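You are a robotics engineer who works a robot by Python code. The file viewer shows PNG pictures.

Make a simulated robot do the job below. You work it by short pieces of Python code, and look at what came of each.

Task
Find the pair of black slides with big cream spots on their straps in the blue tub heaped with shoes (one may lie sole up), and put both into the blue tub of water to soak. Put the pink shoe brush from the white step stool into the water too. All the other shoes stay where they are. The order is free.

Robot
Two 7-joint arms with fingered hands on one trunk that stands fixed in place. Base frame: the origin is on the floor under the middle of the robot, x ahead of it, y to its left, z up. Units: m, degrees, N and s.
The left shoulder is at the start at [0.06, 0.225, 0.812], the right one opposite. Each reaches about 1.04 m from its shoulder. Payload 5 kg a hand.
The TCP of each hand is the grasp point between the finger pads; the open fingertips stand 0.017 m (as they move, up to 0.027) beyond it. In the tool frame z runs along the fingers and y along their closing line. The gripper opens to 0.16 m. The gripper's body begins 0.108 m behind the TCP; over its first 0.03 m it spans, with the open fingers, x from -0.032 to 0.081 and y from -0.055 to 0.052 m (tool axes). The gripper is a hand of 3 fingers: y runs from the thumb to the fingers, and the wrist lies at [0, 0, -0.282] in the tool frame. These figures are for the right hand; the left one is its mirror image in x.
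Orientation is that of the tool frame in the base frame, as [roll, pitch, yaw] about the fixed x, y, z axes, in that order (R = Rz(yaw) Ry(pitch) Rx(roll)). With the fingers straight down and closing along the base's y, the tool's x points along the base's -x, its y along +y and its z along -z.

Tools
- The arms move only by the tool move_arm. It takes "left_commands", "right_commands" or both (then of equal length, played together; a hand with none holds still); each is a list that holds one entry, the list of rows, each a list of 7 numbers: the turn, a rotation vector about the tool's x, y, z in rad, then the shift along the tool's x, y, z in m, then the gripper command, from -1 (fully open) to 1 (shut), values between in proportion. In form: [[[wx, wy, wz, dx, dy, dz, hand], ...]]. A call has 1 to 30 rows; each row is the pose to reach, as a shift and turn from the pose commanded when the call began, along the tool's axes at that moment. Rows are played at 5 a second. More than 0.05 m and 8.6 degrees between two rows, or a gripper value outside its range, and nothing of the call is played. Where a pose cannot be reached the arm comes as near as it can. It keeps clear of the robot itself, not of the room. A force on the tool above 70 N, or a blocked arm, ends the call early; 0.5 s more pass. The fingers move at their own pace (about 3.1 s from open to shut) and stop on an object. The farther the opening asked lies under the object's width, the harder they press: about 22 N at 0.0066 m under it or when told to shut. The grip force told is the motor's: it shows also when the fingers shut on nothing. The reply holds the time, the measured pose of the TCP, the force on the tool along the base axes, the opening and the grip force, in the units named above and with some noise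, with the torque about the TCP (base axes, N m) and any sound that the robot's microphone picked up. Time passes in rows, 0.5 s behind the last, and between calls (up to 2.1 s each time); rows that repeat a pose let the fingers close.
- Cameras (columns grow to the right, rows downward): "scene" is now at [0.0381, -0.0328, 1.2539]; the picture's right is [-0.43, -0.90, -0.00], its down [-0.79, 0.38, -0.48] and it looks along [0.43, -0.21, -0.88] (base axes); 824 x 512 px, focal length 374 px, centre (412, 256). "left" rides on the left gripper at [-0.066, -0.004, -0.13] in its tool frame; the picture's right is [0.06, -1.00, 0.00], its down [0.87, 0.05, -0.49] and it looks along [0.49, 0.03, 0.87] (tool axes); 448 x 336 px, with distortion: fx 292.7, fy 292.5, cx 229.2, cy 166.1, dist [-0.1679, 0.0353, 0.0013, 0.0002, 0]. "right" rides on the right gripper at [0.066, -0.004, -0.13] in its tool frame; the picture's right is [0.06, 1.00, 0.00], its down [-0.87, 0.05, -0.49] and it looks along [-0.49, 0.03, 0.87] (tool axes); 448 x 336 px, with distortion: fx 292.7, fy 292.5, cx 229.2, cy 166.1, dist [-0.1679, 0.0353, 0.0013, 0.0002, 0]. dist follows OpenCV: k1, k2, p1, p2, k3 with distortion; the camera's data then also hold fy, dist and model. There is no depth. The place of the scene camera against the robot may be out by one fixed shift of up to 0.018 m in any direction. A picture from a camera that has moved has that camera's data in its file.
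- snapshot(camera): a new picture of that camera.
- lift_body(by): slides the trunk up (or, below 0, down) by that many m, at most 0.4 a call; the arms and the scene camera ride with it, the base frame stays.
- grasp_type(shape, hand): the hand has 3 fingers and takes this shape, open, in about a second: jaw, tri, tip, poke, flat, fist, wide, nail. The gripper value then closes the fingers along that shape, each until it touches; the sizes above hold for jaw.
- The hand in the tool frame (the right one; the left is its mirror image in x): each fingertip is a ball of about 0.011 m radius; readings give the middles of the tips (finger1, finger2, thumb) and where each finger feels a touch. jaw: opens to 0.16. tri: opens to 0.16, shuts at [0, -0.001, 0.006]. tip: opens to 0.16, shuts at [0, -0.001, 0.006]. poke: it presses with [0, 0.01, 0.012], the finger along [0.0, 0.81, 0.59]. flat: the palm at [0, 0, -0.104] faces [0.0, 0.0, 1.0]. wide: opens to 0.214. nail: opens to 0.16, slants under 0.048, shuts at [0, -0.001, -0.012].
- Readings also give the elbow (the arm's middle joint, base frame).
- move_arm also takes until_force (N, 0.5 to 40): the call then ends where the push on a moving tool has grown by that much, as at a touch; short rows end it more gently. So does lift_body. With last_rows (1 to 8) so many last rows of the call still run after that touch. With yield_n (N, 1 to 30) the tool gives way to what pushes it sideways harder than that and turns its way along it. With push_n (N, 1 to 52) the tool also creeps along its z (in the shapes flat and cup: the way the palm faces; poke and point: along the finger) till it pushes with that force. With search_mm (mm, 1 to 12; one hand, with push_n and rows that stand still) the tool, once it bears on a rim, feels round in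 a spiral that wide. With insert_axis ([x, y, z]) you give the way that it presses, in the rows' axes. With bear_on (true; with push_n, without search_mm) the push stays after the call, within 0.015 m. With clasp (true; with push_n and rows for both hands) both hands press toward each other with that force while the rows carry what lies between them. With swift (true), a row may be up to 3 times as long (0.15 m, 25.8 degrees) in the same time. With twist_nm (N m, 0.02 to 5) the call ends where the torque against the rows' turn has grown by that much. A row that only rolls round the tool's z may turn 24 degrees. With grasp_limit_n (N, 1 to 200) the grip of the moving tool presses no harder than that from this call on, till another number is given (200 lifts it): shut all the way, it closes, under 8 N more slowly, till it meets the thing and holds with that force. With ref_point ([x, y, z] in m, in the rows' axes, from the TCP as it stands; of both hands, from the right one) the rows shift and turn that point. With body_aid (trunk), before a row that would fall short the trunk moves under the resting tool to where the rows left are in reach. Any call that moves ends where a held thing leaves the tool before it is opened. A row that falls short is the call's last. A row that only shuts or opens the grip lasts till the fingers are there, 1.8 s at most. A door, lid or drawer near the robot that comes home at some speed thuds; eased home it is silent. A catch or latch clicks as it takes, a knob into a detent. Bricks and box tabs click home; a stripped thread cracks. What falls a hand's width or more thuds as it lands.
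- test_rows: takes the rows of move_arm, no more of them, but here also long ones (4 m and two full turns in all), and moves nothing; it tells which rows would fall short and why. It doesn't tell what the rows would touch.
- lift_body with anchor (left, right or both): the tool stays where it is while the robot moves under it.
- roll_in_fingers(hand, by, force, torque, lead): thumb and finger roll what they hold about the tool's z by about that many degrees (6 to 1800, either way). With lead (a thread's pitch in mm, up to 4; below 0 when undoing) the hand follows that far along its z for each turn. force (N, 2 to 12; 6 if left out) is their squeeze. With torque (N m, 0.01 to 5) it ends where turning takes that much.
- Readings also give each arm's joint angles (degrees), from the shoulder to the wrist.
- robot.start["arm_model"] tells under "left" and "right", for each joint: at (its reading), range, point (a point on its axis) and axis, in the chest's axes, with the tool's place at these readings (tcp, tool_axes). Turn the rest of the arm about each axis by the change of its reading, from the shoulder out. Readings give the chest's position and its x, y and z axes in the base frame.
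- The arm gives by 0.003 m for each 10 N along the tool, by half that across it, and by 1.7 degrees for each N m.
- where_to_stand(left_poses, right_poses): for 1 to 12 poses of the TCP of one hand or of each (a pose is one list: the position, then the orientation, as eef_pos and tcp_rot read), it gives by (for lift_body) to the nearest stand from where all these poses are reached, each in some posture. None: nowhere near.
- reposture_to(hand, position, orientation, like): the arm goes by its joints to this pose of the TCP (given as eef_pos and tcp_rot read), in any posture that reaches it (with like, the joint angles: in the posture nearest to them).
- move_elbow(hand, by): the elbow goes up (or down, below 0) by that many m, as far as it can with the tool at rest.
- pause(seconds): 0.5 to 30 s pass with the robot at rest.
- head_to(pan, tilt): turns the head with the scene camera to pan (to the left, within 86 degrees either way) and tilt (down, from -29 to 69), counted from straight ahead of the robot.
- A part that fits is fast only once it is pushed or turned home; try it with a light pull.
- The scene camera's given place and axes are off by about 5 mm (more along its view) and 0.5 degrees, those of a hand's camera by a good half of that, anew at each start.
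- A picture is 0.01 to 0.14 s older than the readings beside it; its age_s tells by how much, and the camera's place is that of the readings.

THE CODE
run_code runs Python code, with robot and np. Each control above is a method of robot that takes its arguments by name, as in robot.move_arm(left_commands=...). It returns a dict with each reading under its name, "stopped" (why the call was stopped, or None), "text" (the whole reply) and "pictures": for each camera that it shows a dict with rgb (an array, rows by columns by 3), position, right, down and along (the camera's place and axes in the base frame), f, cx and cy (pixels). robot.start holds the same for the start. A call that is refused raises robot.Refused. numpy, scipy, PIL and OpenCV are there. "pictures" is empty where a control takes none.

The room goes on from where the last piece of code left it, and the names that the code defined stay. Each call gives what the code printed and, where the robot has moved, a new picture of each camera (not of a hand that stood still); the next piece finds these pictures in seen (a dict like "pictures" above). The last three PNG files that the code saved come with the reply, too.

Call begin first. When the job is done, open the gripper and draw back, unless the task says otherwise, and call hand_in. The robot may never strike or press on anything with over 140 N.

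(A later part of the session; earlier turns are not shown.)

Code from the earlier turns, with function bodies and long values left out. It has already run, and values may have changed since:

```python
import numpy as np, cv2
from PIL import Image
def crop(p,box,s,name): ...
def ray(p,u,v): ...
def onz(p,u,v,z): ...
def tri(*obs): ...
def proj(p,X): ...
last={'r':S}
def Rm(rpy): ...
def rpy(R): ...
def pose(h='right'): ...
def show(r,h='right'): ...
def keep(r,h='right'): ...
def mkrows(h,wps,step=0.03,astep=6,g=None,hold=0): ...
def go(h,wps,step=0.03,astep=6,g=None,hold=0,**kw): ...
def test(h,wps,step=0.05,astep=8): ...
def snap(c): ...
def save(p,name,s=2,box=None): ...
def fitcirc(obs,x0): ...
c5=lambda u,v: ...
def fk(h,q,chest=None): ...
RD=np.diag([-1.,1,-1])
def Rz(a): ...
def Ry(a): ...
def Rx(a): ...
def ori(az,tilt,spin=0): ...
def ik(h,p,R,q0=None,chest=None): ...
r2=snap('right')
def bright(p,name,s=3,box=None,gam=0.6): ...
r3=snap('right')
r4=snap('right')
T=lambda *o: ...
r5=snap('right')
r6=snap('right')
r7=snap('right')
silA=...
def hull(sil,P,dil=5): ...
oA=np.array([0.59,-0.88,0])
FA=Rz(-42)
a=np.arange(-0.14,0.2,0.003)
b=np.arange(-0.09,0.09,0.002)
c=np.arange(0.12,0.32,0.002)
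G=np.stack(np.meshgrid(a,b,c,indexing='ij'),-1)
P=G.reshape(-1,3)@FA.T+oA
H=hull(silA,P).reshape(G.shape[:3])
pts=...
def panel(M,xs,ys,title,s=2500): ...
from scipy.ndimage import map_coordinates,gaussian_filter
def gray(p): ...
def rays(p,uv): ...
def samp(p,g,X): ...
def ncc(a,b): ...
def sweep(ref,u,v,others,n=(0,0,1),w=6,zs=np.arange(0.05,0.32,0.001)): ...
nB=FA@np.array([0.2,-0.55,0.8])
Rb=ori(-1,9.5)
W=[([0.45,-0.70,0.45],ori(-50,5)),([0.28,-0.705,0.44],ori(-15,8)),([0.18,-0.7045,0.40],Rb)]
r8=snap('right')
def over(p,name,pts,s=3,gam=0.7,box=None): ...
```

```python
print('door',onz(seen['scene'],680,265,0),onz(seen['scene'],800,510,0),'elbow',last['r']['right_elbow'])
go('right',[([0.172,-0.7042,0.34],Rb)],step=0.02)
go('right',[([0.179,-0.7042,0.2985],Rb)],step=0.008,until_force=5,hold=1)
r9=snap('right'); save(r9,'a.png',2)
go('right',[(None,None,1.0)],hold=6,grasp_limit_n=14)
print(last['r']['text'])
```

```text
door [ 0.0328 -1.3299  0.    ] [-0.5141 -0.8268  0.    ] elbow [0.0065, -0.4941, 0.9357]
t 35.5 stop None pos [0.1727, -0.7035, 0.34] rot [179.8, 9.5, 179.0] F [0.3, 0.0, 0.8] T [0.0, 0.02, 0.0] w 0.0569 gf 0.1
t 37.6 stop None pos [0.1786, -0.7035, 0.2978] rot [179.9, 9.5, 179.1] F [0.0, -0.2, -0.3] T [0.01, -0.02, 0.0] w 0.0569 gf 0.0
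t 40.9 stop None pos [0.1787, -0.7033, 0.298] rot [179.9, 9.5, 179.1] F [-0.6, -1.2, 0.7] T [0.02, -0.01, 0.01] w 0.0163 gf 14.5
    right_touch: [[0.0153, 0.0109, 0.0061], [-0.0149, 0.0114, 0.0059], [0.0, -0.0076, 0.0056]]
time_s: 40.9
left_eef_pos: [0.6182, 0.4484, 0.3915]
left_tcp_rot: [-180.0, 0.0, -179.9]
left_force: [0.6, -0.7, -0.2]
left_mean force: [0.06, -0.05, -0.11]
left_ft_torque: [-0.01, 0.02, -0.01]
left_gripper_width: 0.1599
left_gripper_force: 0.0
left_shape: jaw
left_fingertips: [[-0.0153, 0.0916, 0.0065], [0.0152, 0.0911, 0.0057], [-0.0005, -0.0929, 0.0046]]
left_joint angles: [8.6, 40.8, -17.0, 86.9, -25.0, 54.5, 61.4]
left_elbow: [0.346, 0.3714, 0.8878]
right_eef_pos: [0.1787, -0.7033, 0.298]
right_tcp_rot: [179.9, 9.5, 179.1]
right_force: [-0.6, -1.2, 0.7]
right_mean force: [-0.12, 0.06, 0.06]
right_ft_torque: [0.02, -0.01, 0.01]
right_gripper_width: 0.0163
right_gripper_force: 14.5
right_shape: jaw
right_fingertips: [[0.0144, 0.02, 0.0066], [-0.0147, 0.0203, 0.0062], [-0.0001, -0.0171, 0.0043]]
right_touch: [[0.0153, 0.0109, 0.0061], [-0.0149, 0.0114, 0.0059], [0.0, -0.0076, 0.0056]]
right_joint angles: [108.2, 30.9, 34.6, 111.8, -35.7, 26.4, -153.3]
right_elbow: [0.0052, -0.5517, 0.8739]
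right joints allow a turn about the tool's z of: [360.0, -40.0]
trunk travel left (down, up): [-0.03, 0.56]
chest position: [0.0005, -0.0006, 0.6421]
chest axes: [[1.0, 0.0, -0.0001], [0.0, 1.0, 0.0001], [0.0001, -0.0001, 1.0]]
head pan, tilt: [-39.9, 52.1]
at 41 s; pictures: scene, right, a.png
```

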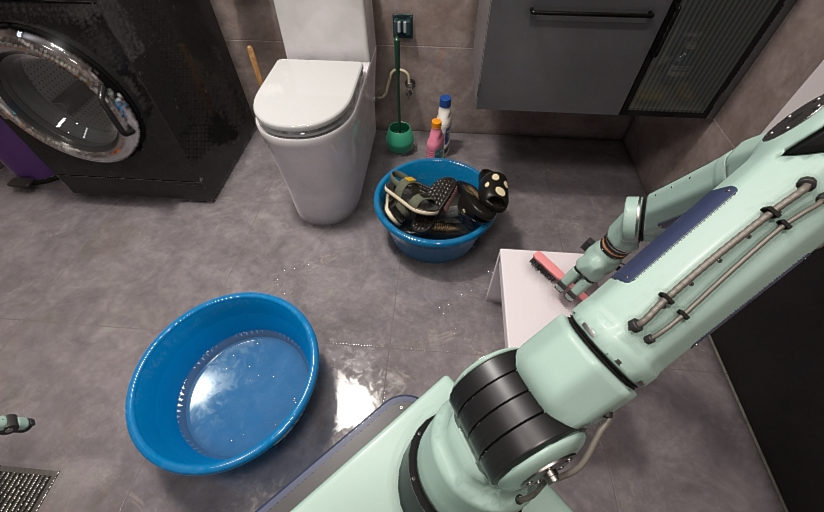

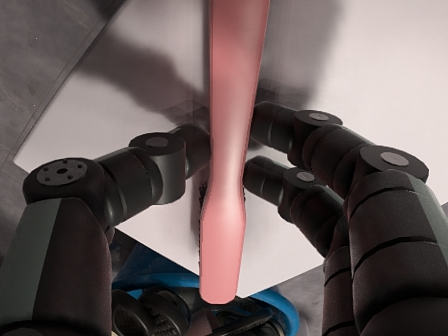

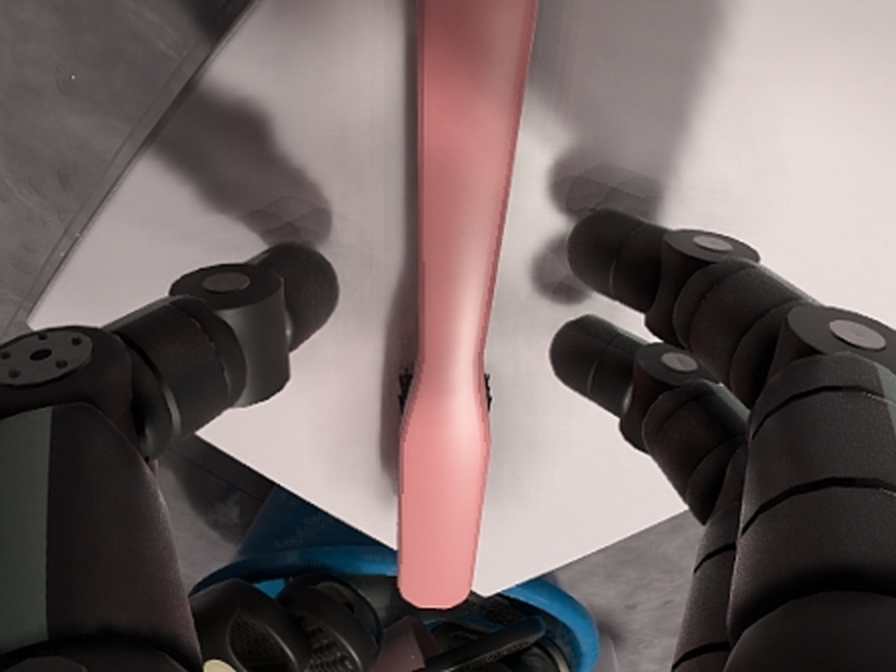

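```python
go('right',[([0.179,-0.7035,0.33],Rb)],step=0.008)
go('right',[([0.20,-0.69,0.42],Rb)],step=0.02,hold=2)
print(last['r'].get('right_touch'))
WC=np.array([0.608,0.075,0]); FW=Rz(20)
pB=WC+FW@np.array([0.0,-0.018,0])
W=[([0.45,-0.45,0.42],ori(0,9.5)),([0.56,-0.15,0.40],ori(10,9.5)),(pB+[0,0,0.32],ori(20,9.5))]
test('right',W+[(pB+[0,0,0.03],ori(20,9.5))])
```

```text
t 42.5 stop None pos [0.1773, -0.7039, 0.3313] rot [-179.9, 9.6, 179.1] F [-0.4, 0.3, -0.4] T [0.0, 0.01, 0.0] w 0.0163 gf 13.8
    right_touch: [[0.0148, 0.0113, 0.0058], [-0.0149, 0.0101, 0.0058], [-0.0004, -0.0084, 0.0047]]
t 44.1 stop None pos [0.2013, -0.69, 0.4177] rot [-179.9, 9.2, 179.2] F [-0.4, 0.6, -1.5] T [-0.02, 0.01, -0.02] w 0.0168 gf 14.1
    right_touch: [[0.0147, 0.0109, 0.0052], [-0.0164, 0.0113, 0.0059], [-0.0005, -0.0086, 0.0046]]
[[0.0147, 0.0109, 0.0052], [-0.0164, 0.0113, 0.0059], [-0.0005, -0.0086, 0.0046]]
every row is in reach
right fingertips at the last pose, as now bent (base frame): [[0.598, 0.07, 0.023], [0.626, 0.08, 0.028], [0.624, 0.041, 0.027]]
at 44 s; pictures: scene, right
```

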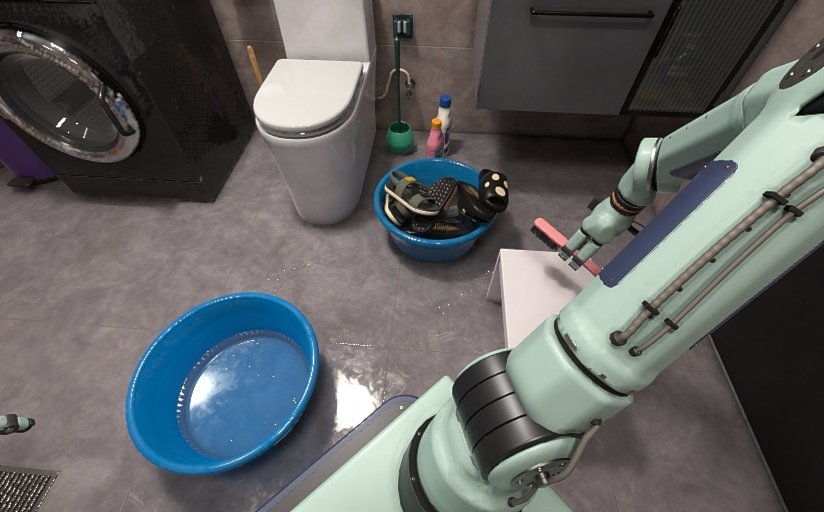

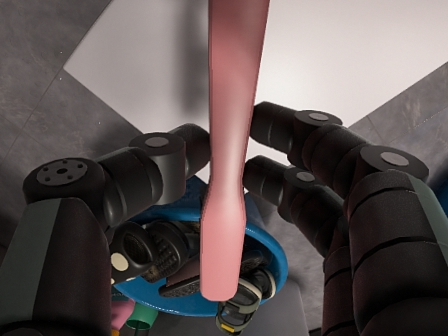

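```python
go('right',W[:2],step=0.03)
go('right',W[2:],step=0.025,hold=1)
keep(robot.head_to(pan=5,tilt=55))
print(last['r']['right_elbow'],last['r']['right_joint angles'])
```

```text
t 49.2 stop None pos [0.5613, -0.1518, 0.4001] rot [-180.0, 9.7, -170.2] F [-0.8, 0.5, -1.3] T [0.02, 0.01, 0.0] w 0.016 gf 14.6
    right_touch: [[0.0149, 0.0108, 0.0056], [-0.0152, 0.0111, 0.0069], [0.0004, -0.0088, 0.0051]]
t 51.8 stop None pos [0.6146, 0.06, 0.319] rot [-180.0, 9.4, -160.1] F [0.9, -0.1, 0.4] T [-0.04, 0.03, 0.0] w 0.016 gf 13.6
    right_touch: [[0.0146, 0.0108, 0.006], [-0.0155, 0.011, 0.006], [-0.0002, -0.0094, 0.0046]]
t 53.3 stop None pos [0.6145, 0.06, 0.3191] rot [-180.0, 9.5, -160.0] F [0.2, 0.9, -1.5] T [-0.01, 0.04, 0.0] w 0.016 gf 13.9
    right_touch: [[0.0142, 0.0111, 0.0061], [-0.0152, 0.0115, 0.0059], [0.0001, -0.0096, 0.0046]]
[0.4395, -0.2291, 0.7842] [-3.7, 65.8, 31.1, 92.6, -87.7, 58.2, -49.2]
at 53 s; pictures: scene, right
```

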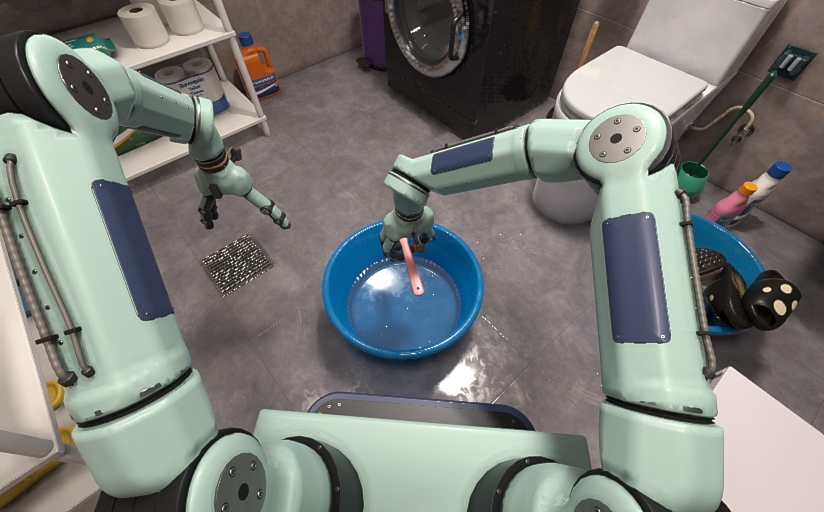

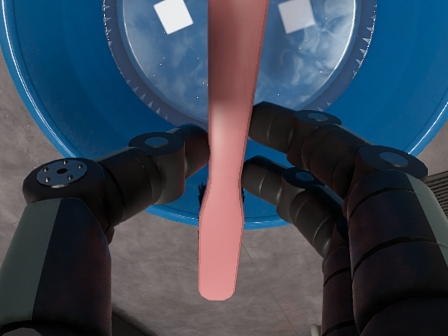

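```python
Rw=ori(20,9.5)
go('right',[(pB+[0,0,0.085],Rw)],step=0.02,hold=1)
go('right',[(pB+[0,0,0.032],Rw)],step=0.005,until_force=2.5)
save(snap('scene'),'a.png',4,(310,200,500,370))
```

```text
t 56.3 stop None pos [0.6136, 0.0561, 0.0863] rot [180.0, 9.5, -160.1] F [0.0, 0.4, -0.4] T [0.0, 0.05, -0.01] w 0.016 gf 14.0
    right_touch: [[0.0153, 0.0105, 0.0057], [-0.0152, 0.0113, 0.0055], [-0.0003, -0.009, 0.0053]]
t 58.9 stop None pos [0.6142, 0.0585, 0.0328] rot [180.0, 9.6, -160.1] F [0.9, 0.2, 1.8] T [-0.04, -0.04, -0.02] w 0.0154 gf 14.0
    right_touch: [[0.0148, 0.0111, 0.0064], [-0.0143, 0.0108, 0.0062], [0.0001, -0.0094, 0.0048]]
at 59 s; pictures: scene, right, a.png
```

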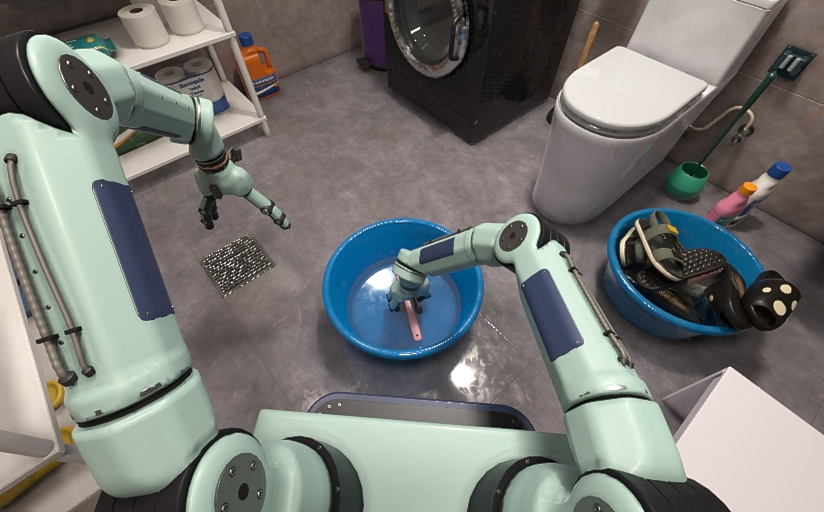

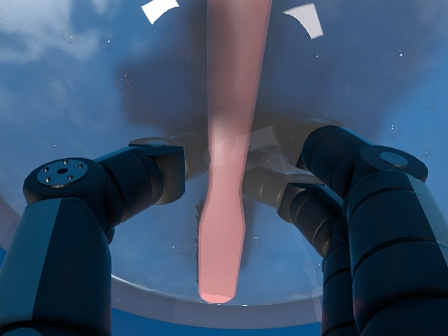

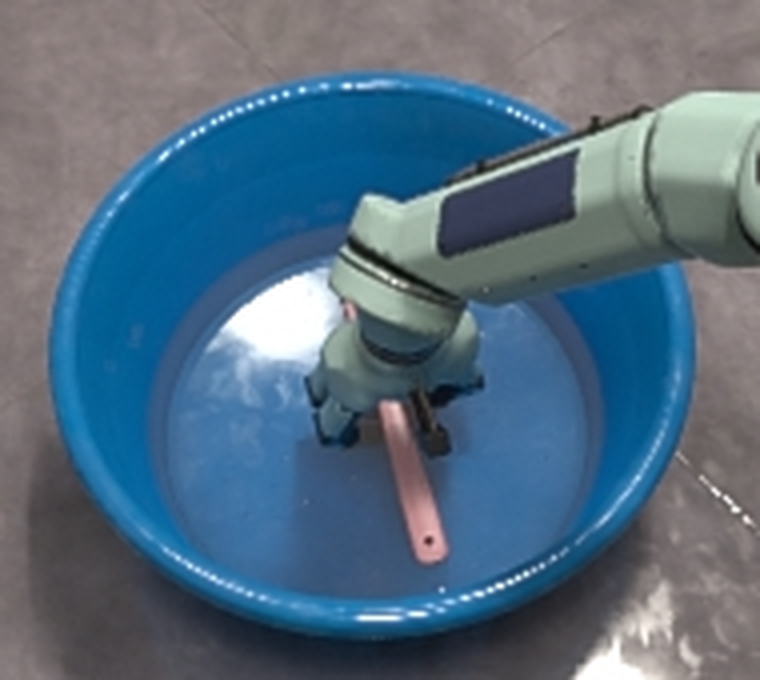

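```python
go('right',[(None,None,0.3)],hold=3)
go('right',[(pB+[-0.005,0,0.10],Rw)],step=0.01)
go('right',[(pB+[-0.07,-0.03,0.30],ori(20,0))],step=0.025,hold=3)
```

```text
t 60.5 stop None pos [0.6143, 0.0584, 0.0328] rot [179.9, 9.5, -159.9] F [-0.3, 0.1, 0.3] T [0.02, 0.0, -0.01] w 0.0567 gf 0.0
t 62.4 stop None pos [0.6088, 0.0589, 0.0983] rot [179.9, 9.5, -159.9] F [0.1, -0.3, 0.3] T [-0.01, 0.0, 0.01] w 0.0567 gf 0.2
t 64.9 stop None pos [0.5442, 0.0287, 0.301] rot [-179.5, -0.2, -159.9] F [0.5, 0.6, -0.4] T [-0.05, 0.05, 0.03] w 0.0567 gf 0.1
at 65 s; pictures: scene, right
```

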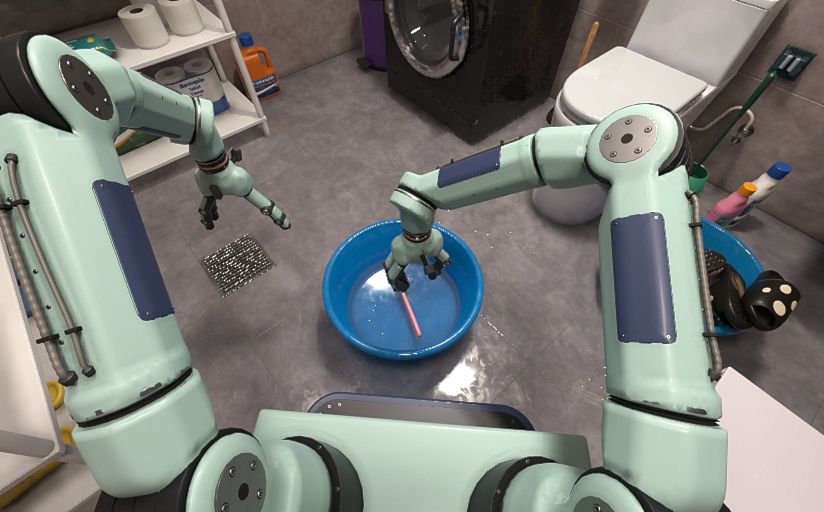

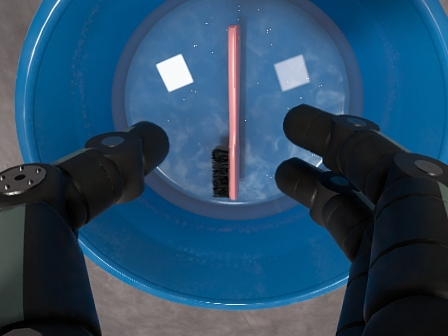

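```python
keep(robot.lift_body(by=-0.025))
for tilt in (18,22,26):
    RA=FA@Rx(14)@Ry(-tilt)@RD
    cA=oA+FA@np.array([0.006,-0.002,0.2265]); pA=cA-RA[:,2]*0.006
    print(tilt,pA,ik('right',pA,RA,[58,55,23,44,-57,81,-112]),ik('right',pA-RA[:,2]*0.1,RA,[58,55,23,44,-57,81,-112]))
RA=FA@Rx(14)@Ry(-22)@RD; pA=cA-RA[:,2]*0.006
W=[([0.56,-0.25,0.42],ori(0,5)),([0.53,-0.6,0.44],ori(-30,12)),(pA-RA[:,2]*0.14,RA)]
test('right',W+[(pA,RA)])
```

```text
t 65.9 stop None pos [0.5437, 0.029, 0.2755] rot [-179.5, -0.1, -159.9] F [0.0, -0.8, -0.3] T [-0.02, -0.02, -0.02] w 0.0567 gf 0.1
18 [ 0.5908 -0.8853  0.232 ] (array([  61.,   79.,   43.,   12.,  -55.,   70., -123.]), np.float64(20.6)) (array([  65.,   65.,   35.,   25.,  -47.,   73., -122.]), np.float64(0.0))
22 [ 0.5905 -0.885   0.2319] (array([  61.,   79.,   40.,   12.,  -50.,   66., -124.]), np.float64(7.6)) (array([  72.,   59.,   38.,   44.,  -44.,   57., -113.]), np.float64(0.0))
26 [ 0.5903 -0.8847  0.2317] (array([  66.,   74.,   39.,   27.,  -45.,   54., -116.]), np.float64(0.0)) (array([  76.,   56.,   40.,   55.,  -44.,   46., -106.]), np.float64(0.0))
right hand would fall short: row 24 (row 24: the arm is stretched; short by 0.02 m and 0.0 degrees; no clear posture reaches the last pose from here; it does with the tool turned by [-20.0, -22.0, -7.0] degrees about the base axes; with body_aid the robot looks for a place from which the rows are in reach)
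right fingertips at the last pose, as now bent (base frame): [[0.606, -0.848, 0.227], [0.625, -0.868, 0.239], [0.564, -0.915, 0.215]]
at 66 s; pictures: scene, right, left
```

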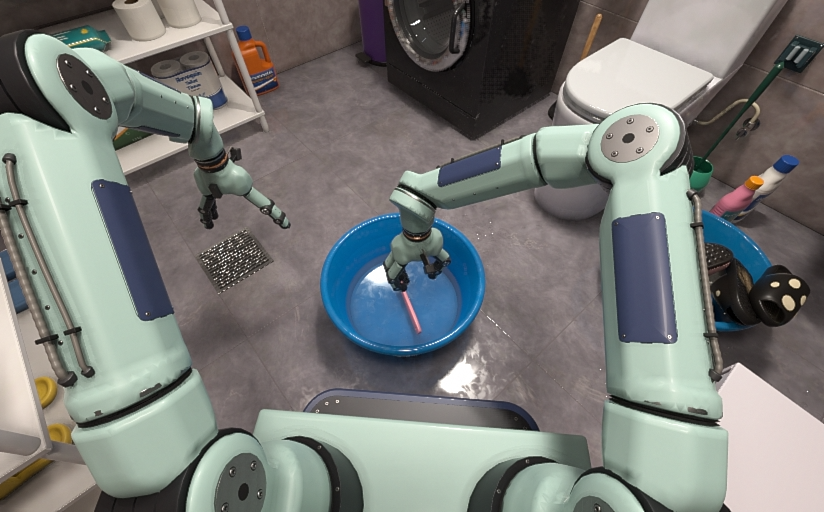

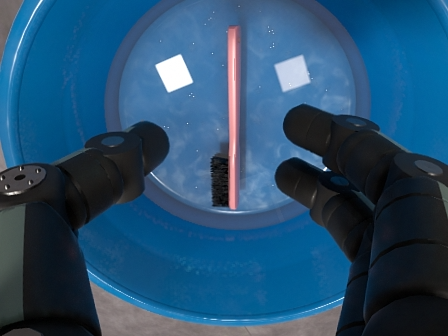

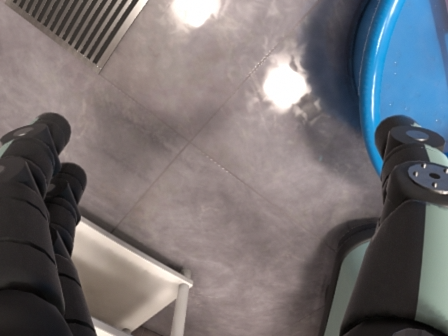

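```python
for tilt in (26,28,30):
    RA=FA@Rx(14)@Ry(-tilt)@RD
    cA=oA+FA@np.array([0.002,-0.002,0.2275]); pA=cA-RA[:,2]*0.006
    W=[([0.56,-0.25,0.42],ori(0,5)),([0.53,-0.6,0.44],ori(-30,12)),(pA-RA[:,2]*0.14,RA)]
    print(tilt); test('right',W+[(pA,RA)])
```

```text
26
every row is in reach
right fingertips at the last pose, as now bent (base frame): [[0.603, -0.846, 0.228], [0.622, -0.865, 0.24], [0.561, -0.912, 0.216]]
28
every row is in reach
right fingertips at the last pose, as now bent (base frame): [[0.604, -0.846, 0.227], [0.622, -0.865, 0.241], [0.561, -0.912, 0.216]]
30
every row is in reach
right fingertips at the last pose, as now bent (base frame): [[0.604, -0.846, 0.227], [0.621, -0.865, 0.241], [0.561, -0.912, 0.216]]
at 66 s; pictures: scene
```

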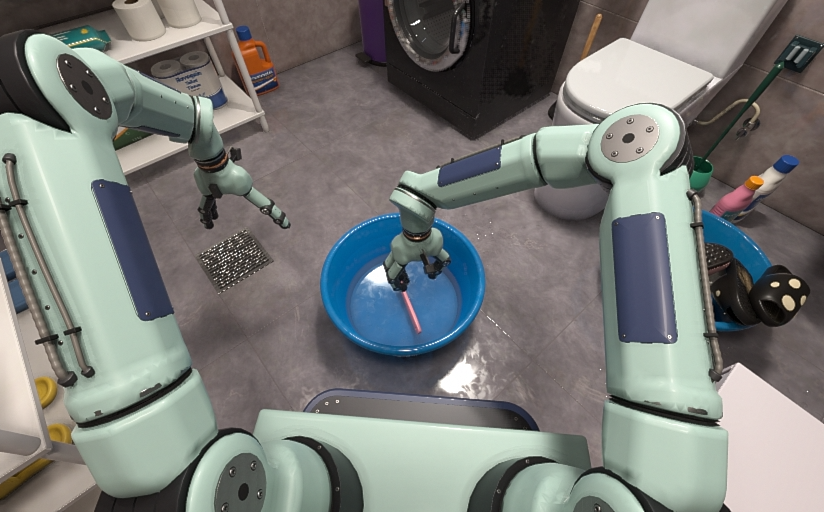

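```python
RA=FA@Rx(14)@Ry(-27)@RD; pA=cA-RA[:,2]*0.006
W=[([0.55,-0.05,0.36],ori(15,3)),([0.56,-0.25,0.42],ori(0,5)),([0.53,-0.6,0.44],ori(-30,12)),(pA-RA[:,2]*0.14,RA)]
go('right',W[:3],step=0.04,astep=7,g=-0.69)
keep(robot.head_to(pan=-40,tilt=50))
go('right',W[3:],step=0.025,hold=2)
print(last['r']['right_fingertips'],last['r']['right_joint angles'],last['r']['chest position'])
r10=snap('right')
tips=lambda p,R,w:[p+R@np.array(t) for t in [(0.015,w/2+0.011,0.006),(-0.015,w/2+0.011,0.006),(0,-w/2-0.012,0.005)]]
over(r10,'a.png',tips(pA,RA,0.135)+tips(pA,RA,0.073)+[pts['big'][0],pts['rear'][0],pts['small'][0]],3)
```

```text
t 70.0 stop None pos [0.5296, -0.6008, 0.4364] rot [179.6, 11.5, 150.0] F [-0.1, -1.0, 0.1] T [0.07, 0.0, 0.02] w 0.1344 gf 0.1
t 71.5 stop None pos [0.5296, -0.6004, 0.4364] rot [179.7, 11.7, 150.0] F [-1.4, 0.2, -0.1] T [0.02, -0.01, 0.01] w 0.1344 gf 0.0
t 74.4 stop None pos [0.5164, -0.8631, 0.3556] rot [164.2, 26.2, 130.8] F [0.0, -0.1, 0.1] T [-0.01, 0.04, 0.03] w 0.1344 gf 0.1
[[0.0152, 0.0771, 0.0069], [-0.0153, 0.0774, 0.0073], [-0.0004, -0.0788, 0.0047]] [81.1, 49.1, 41.8, 65.5, -41.5, 41.3, -103.0] [-0.0001, 0.0003, 0.6157]
at 74 s; pictures: scene, right, a.png
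```

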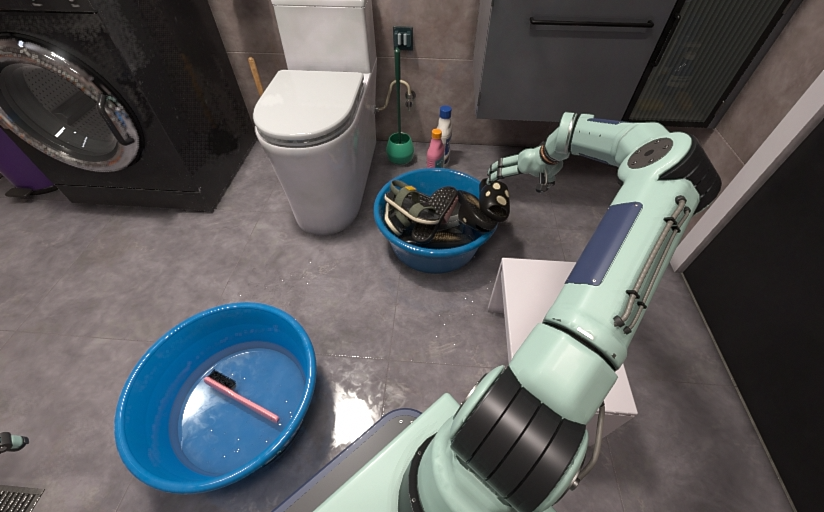

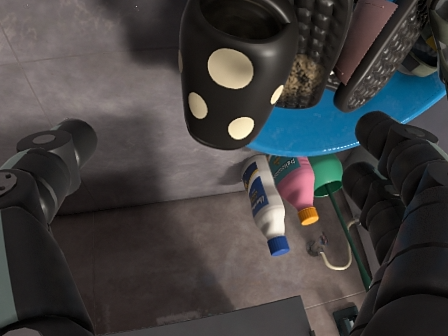

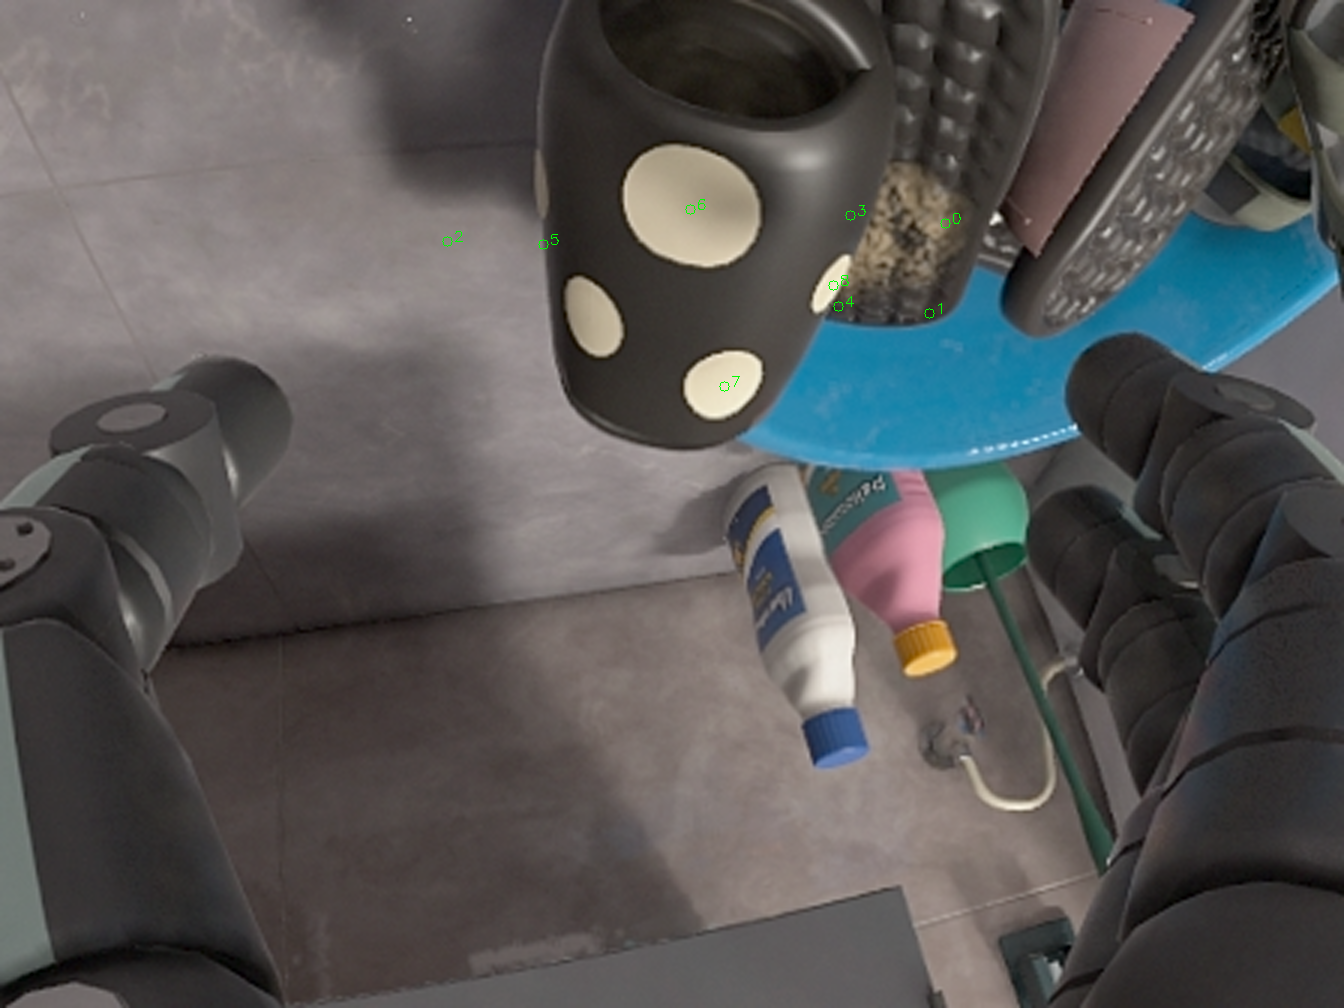

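```python
go('right',[(pA-RA[:,2]*0.05,RA)],step=0.015,g=-0.55,hold=1)
r11=snap('right'); over(r11,'a.png',tips(pA,RA,0.124)+[pts['big'][0],pts['rear'][0],pts['small'][0]],2)
go('right',[(pA+RA[:,2]*0.001,RA)],step=0.005,until_force=2.5,hold=1)
r12=snap('right'); over(r12,'b.png',[pts['big'][0],pts['rear'][0],pts['small'][0]],2)
save(snap('scene'),'c.png',5,(430,130,600,260))
print(pA,last['r']['right_joint angles'])
```

```text
t 76.2 stop None pos [0.5637, -0.8756, 0.2764] rot [164.8, 26.2, 131.0] F [0.6, -0.4, -0.1] T [0.01, 0.04, 0.04] w 0.1224 gf 0.1
t 78.8 stop None pos [0.5887, -0.8792, 0.2321] rot [164.2, 26.1, 130.8] F [1.3, 0.0, -0.5] T [-0.03, -0.02, -0.01] w 0.1224 gf 0.0
[ 0.5873 -0.882   0.2327] [68.0, 70.8, 38.3, 35.0, -43.7, 47.8, -111.9]
at 79 s; pictures: scene, right, a.png, b.png, c.png
```

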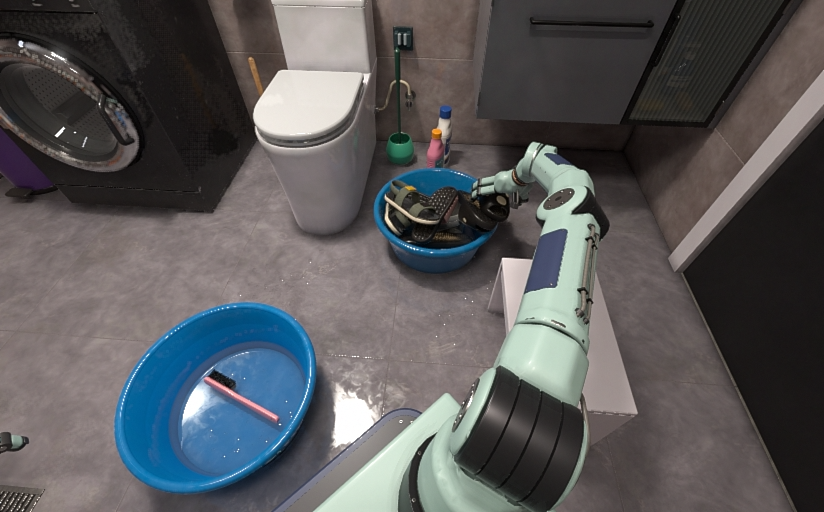

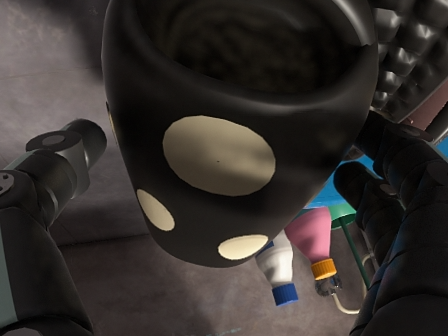

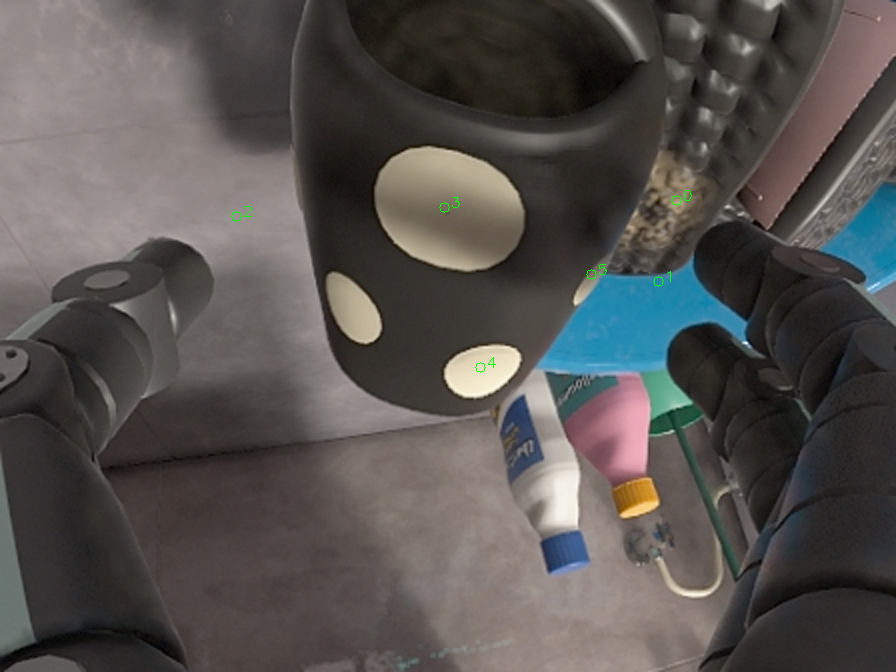

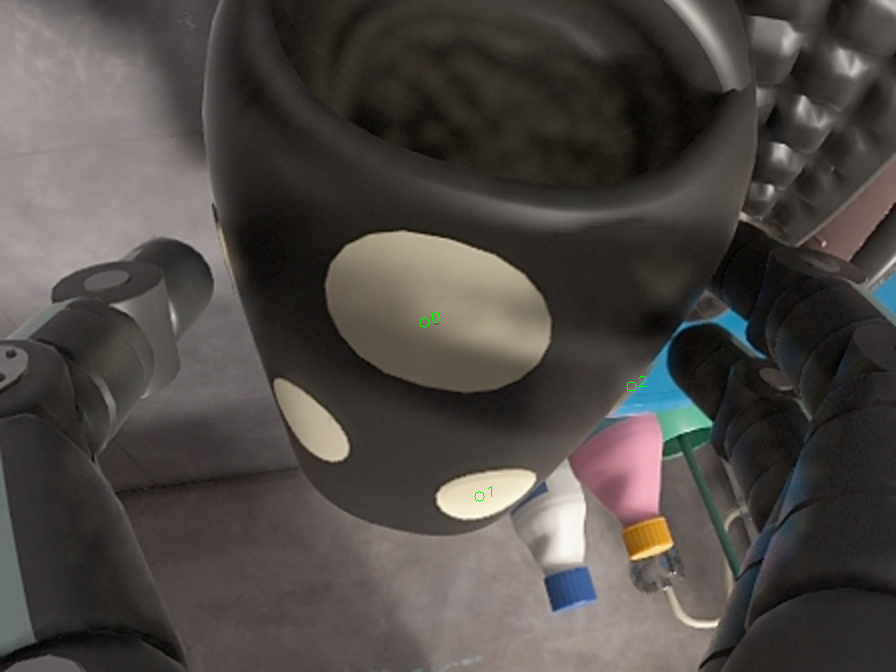

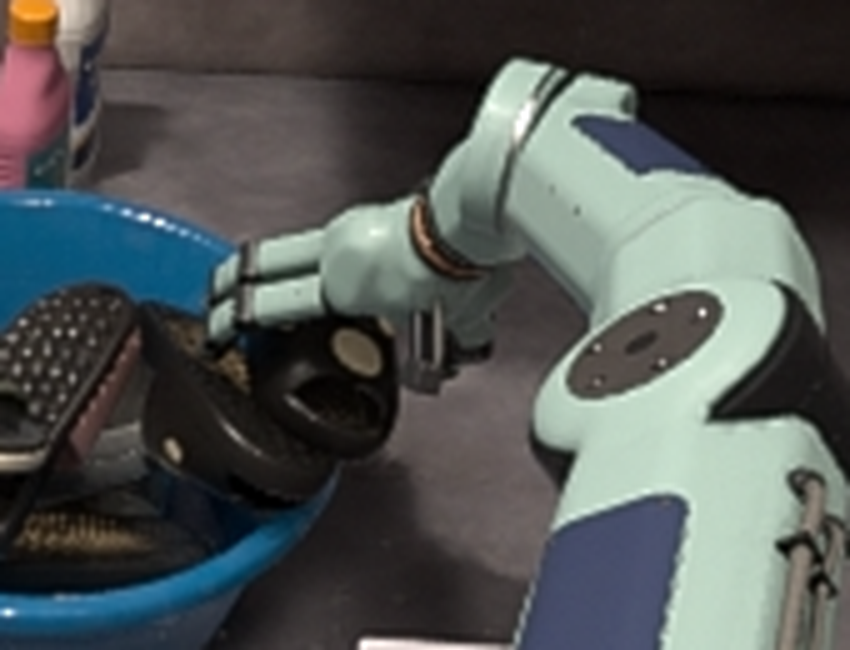

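```python
go('right',[(None,None,1.0)],hold=6,grasp_limit_n=16)
print(last['r']['right_fingertips'],last['r'].get('right_mean force'))
r13=snap('right'); over(r13,'b.png',[pts['big'][0],pts['rear'][0],pts['small'][0]],2)
```

```text
t 82.1 stop None pos [0.5882, -0.8831, 0.2323] rot [164.3, 26.2, 130.6] F [-2.2, -1.7, 3.0] T [-0.04, -0.02, -0.07] w 0.0801 gf 15.6
    right_touch: [[0.0167, 0.0451, 0.0071], [-0.0108, 0.0367, 0.0098], [-0.0011, -0.0464, 0.0051]]
[[0.015, 0.0524, 0.007], [-0.0149, 0.0422, 0.0052], [0.0004, -0.0548, 0.0058]] [-0.1, -0.39, 0.53]
at 82 s; pictures: scene, right, b.png
```

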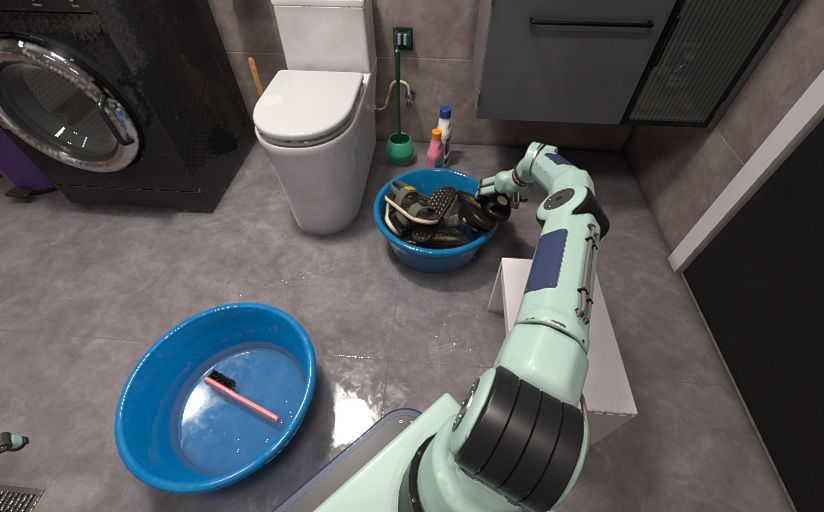

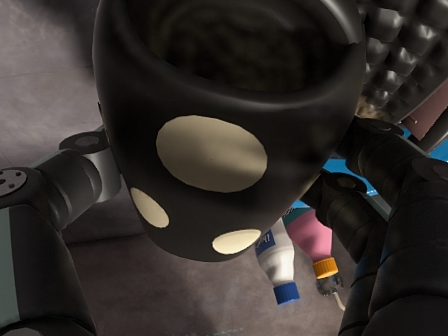

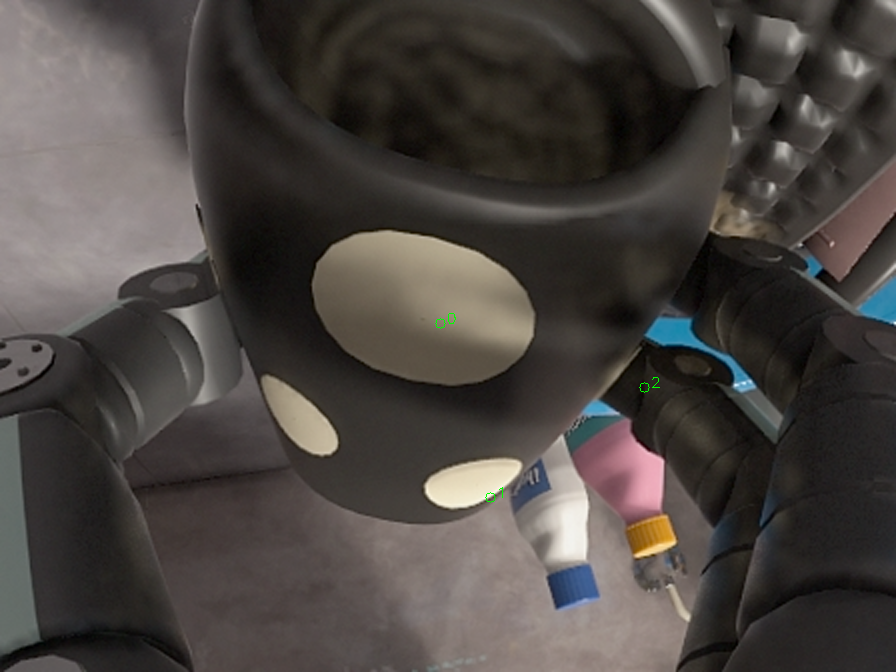

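```python
p,R=pose()
go('right',[(p+[-0.004,0.0,0.04],R)],step=0.005,hold=3)
print(last['r']['right_fingertips'],last['r'].get('right_mean force'))
save(snap('scene'),'c.png',5,(370,130,600,290))
```

```text
t 84.6 stop None pos [0.5849, -0.881, 0.2727] rot [164.1, 26.0, 130.8] F [0.1, -0.1, -1.4] T [0.02, 0.02, 0.02] w 0.0798 gf 16.0
    right_touch: [[0.0168, 0.0452, 0.0074], [-0.0125, 0.0348, 0.0079], [-0.0011, -0.0462, 0.0064]]
[[0.015, 0.0524, 0.007], [-0.0153, 0.0409, 0.0067], [0.0004, -0.0548, 0.0058]] [0.03, -0.06, -1.3]
at 85 s; pictures: scene, right, c.png
```

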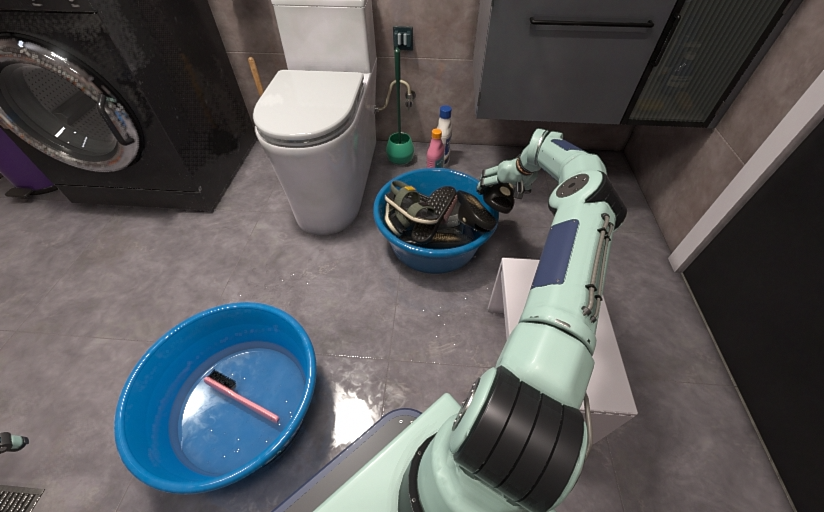

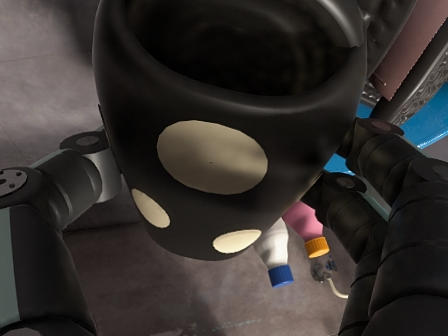

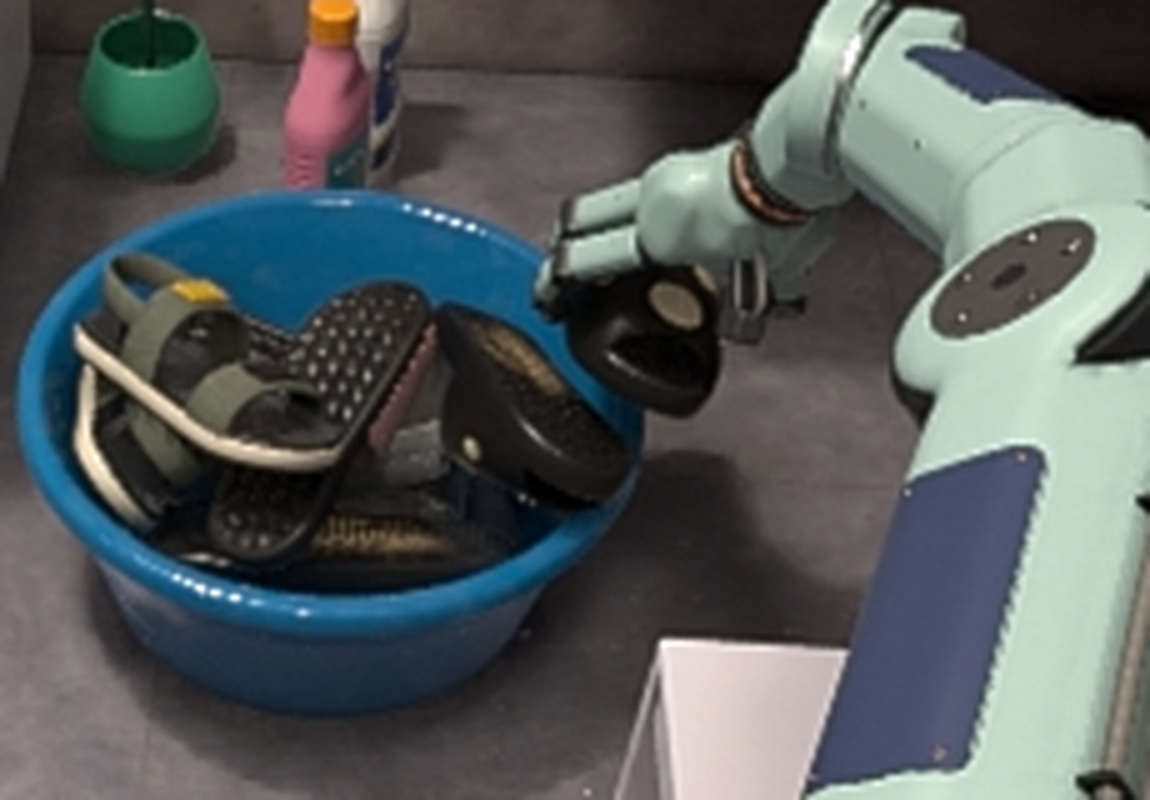

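```python
p,R=pose()
go('right',[([0.56,-0.85,0.42],R)],step=0.015)
pAw=WC+FW@np.array([-0.012,0.075,0]); RAw=ori(20,34)
W=[([0.58,-0.55,0.44],ori(-20,30)),([0.60,-0.25,0.42],ori(0,32)),(pAw+[0,0,0.33],RAw)]
test('right',W+[(pAw+[0,0,0.07],RAw)])
go('right',W[:2],step=0.028)
keep(robot.head_to(pan=0,tilt=55))
go('right',W[2:],step=0.025,hold=2)
save(snap('scene'),'c.png',4,(280,150,500,370))
```

```text
t 87.3 stop None pos [0.5597, -0.8506, 0.4176] rot [164.3, 26.0, 130.6] F [-0.1, -0.1, -0.9] T [0.03, -0.03, 0.01] w 0.0798 gf 15.9
    right_touch: [[0.0172, 0.045, 0.0073], [-0.0134, 0.0352, 0.0076], [-0.0014, -0.046, 0.0057]]
every row is in reach
right fingertips at the last pose, as now bent (base frame): [[0.539, 0.188, 0.057], [0.567, 0.186, 0.074], [0.588, 0.091, 0.066]]
t 92.2 stop None pos [0.5972, -0.2491, 0.4206] rot [179.8, 32.2, -179.6] F [-0.2, 0.4, -0.5] T [0.02, 0.03, 0.03] w 0.0797 gf 15.9
    right_touch: [[0.0164, 0.0453, 0.0072], [-0.0129, 0.0351, 0.0083], [-0.0011, -0.046, 0.0059]]
t 93.6 stop None pos [0.5956, -0.2489, 0.4199] rot [179.7, 32.2, -179.6] F [0.1, -0.1, -1.6] T [0.0, 0.02, -0.03] w 0.0797 gf 16.2
    right_touch: [[0.0156, 0.0448, 0.0077], [-0.0128, 0.035, 0.0081], [-0.0014, -0.0456, 0.0061]]
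t 97.6 stop None pos [0.5741, 0.1414, 0.3302] rot [-179.8, 34.1, -160.2] F [0.2, 0.0, -1.3] T [-0.02, 0.03, 0.02] w 0.0785 gf 15.6
    right_touch: [[0.0167, 0.0452, 0.0064], [-0.0138, 0.0352, 0.0083], [0.0001, -0.0448, 0.0058]]
at 98 s; pictures: scene, right, c.png
```

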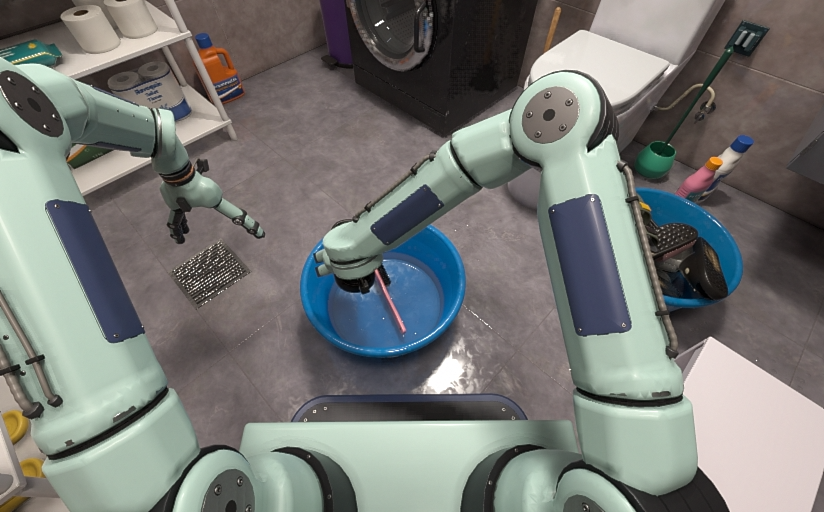

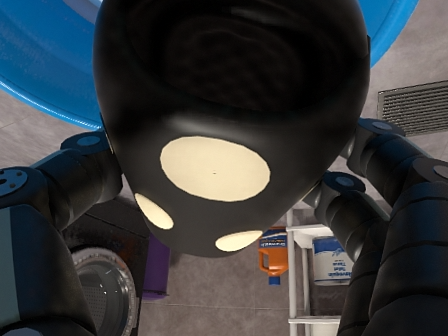

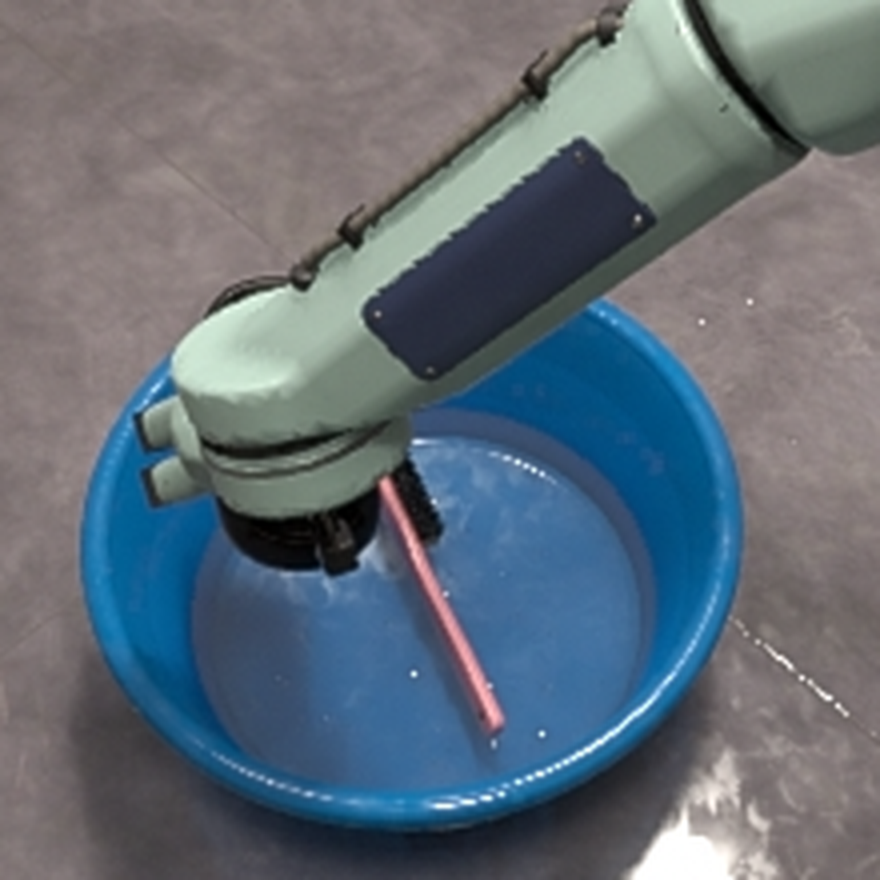

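```python
go('right',[(pAw+[0,0,0.20],RAw)],step=0.015,hold=2); print(last['r'].get('right_mean force'))
go('right',[(pAw+[0,0,0.12],RAw)],step=0.005,until_force=3)
keep(robot.pause(seconds=1)); print(last['r'].get('right_mean force'))
save(snap('scene'),'c.png',4,(280,190,500,370))
```

```text
t 99.9 stop None pos [0.571, 0.1397, 0.1988] rot [-179.8, 33.9, -159.8] F [-0.1, 0.2, -0.9] T [0.0, -0.03, -0.01] w 0.0785 gf 15.9
    right_touch: [[0.0149, 0.0452, 0.0057], [-0.0143, 0.0339, 0.0083], [-0.0016, -0.0453, 0.0053]]
[0.24, -0.27, -1.57]
t 103.6 stop None pos [0.5693, 0.1407, 0.1201] rot [-179.8, 33.9, -159.8] F [0.3, 0.4, -1.1] T [0.02, -0.01, -0.01] w 0.0784 gf 16.5
    right_touch: [[0.0155, 0.0449, 0.0062], [-0.0141, 0.0342, 0.0087], [-0.0008, -0.046, 0.0066]]
t 104.6 stop None pos [0.5692, 0.1407, 0.1202] rot [-179.8, 33.9, -159.8] F [0.6, -0.1, -0.8] T [0.0, 0.05, -0.01] w 0.0784 gf 16.0
    right_touch: [[0.0157, 0.0448, 0.0057], [-0.0138, 0.0338, 0.0076], [-0.0005, -0.0463, 0.0051]]
[-0.05, -0.07, -1.19]
at 105 s; pictures: scene, right, c.png
```

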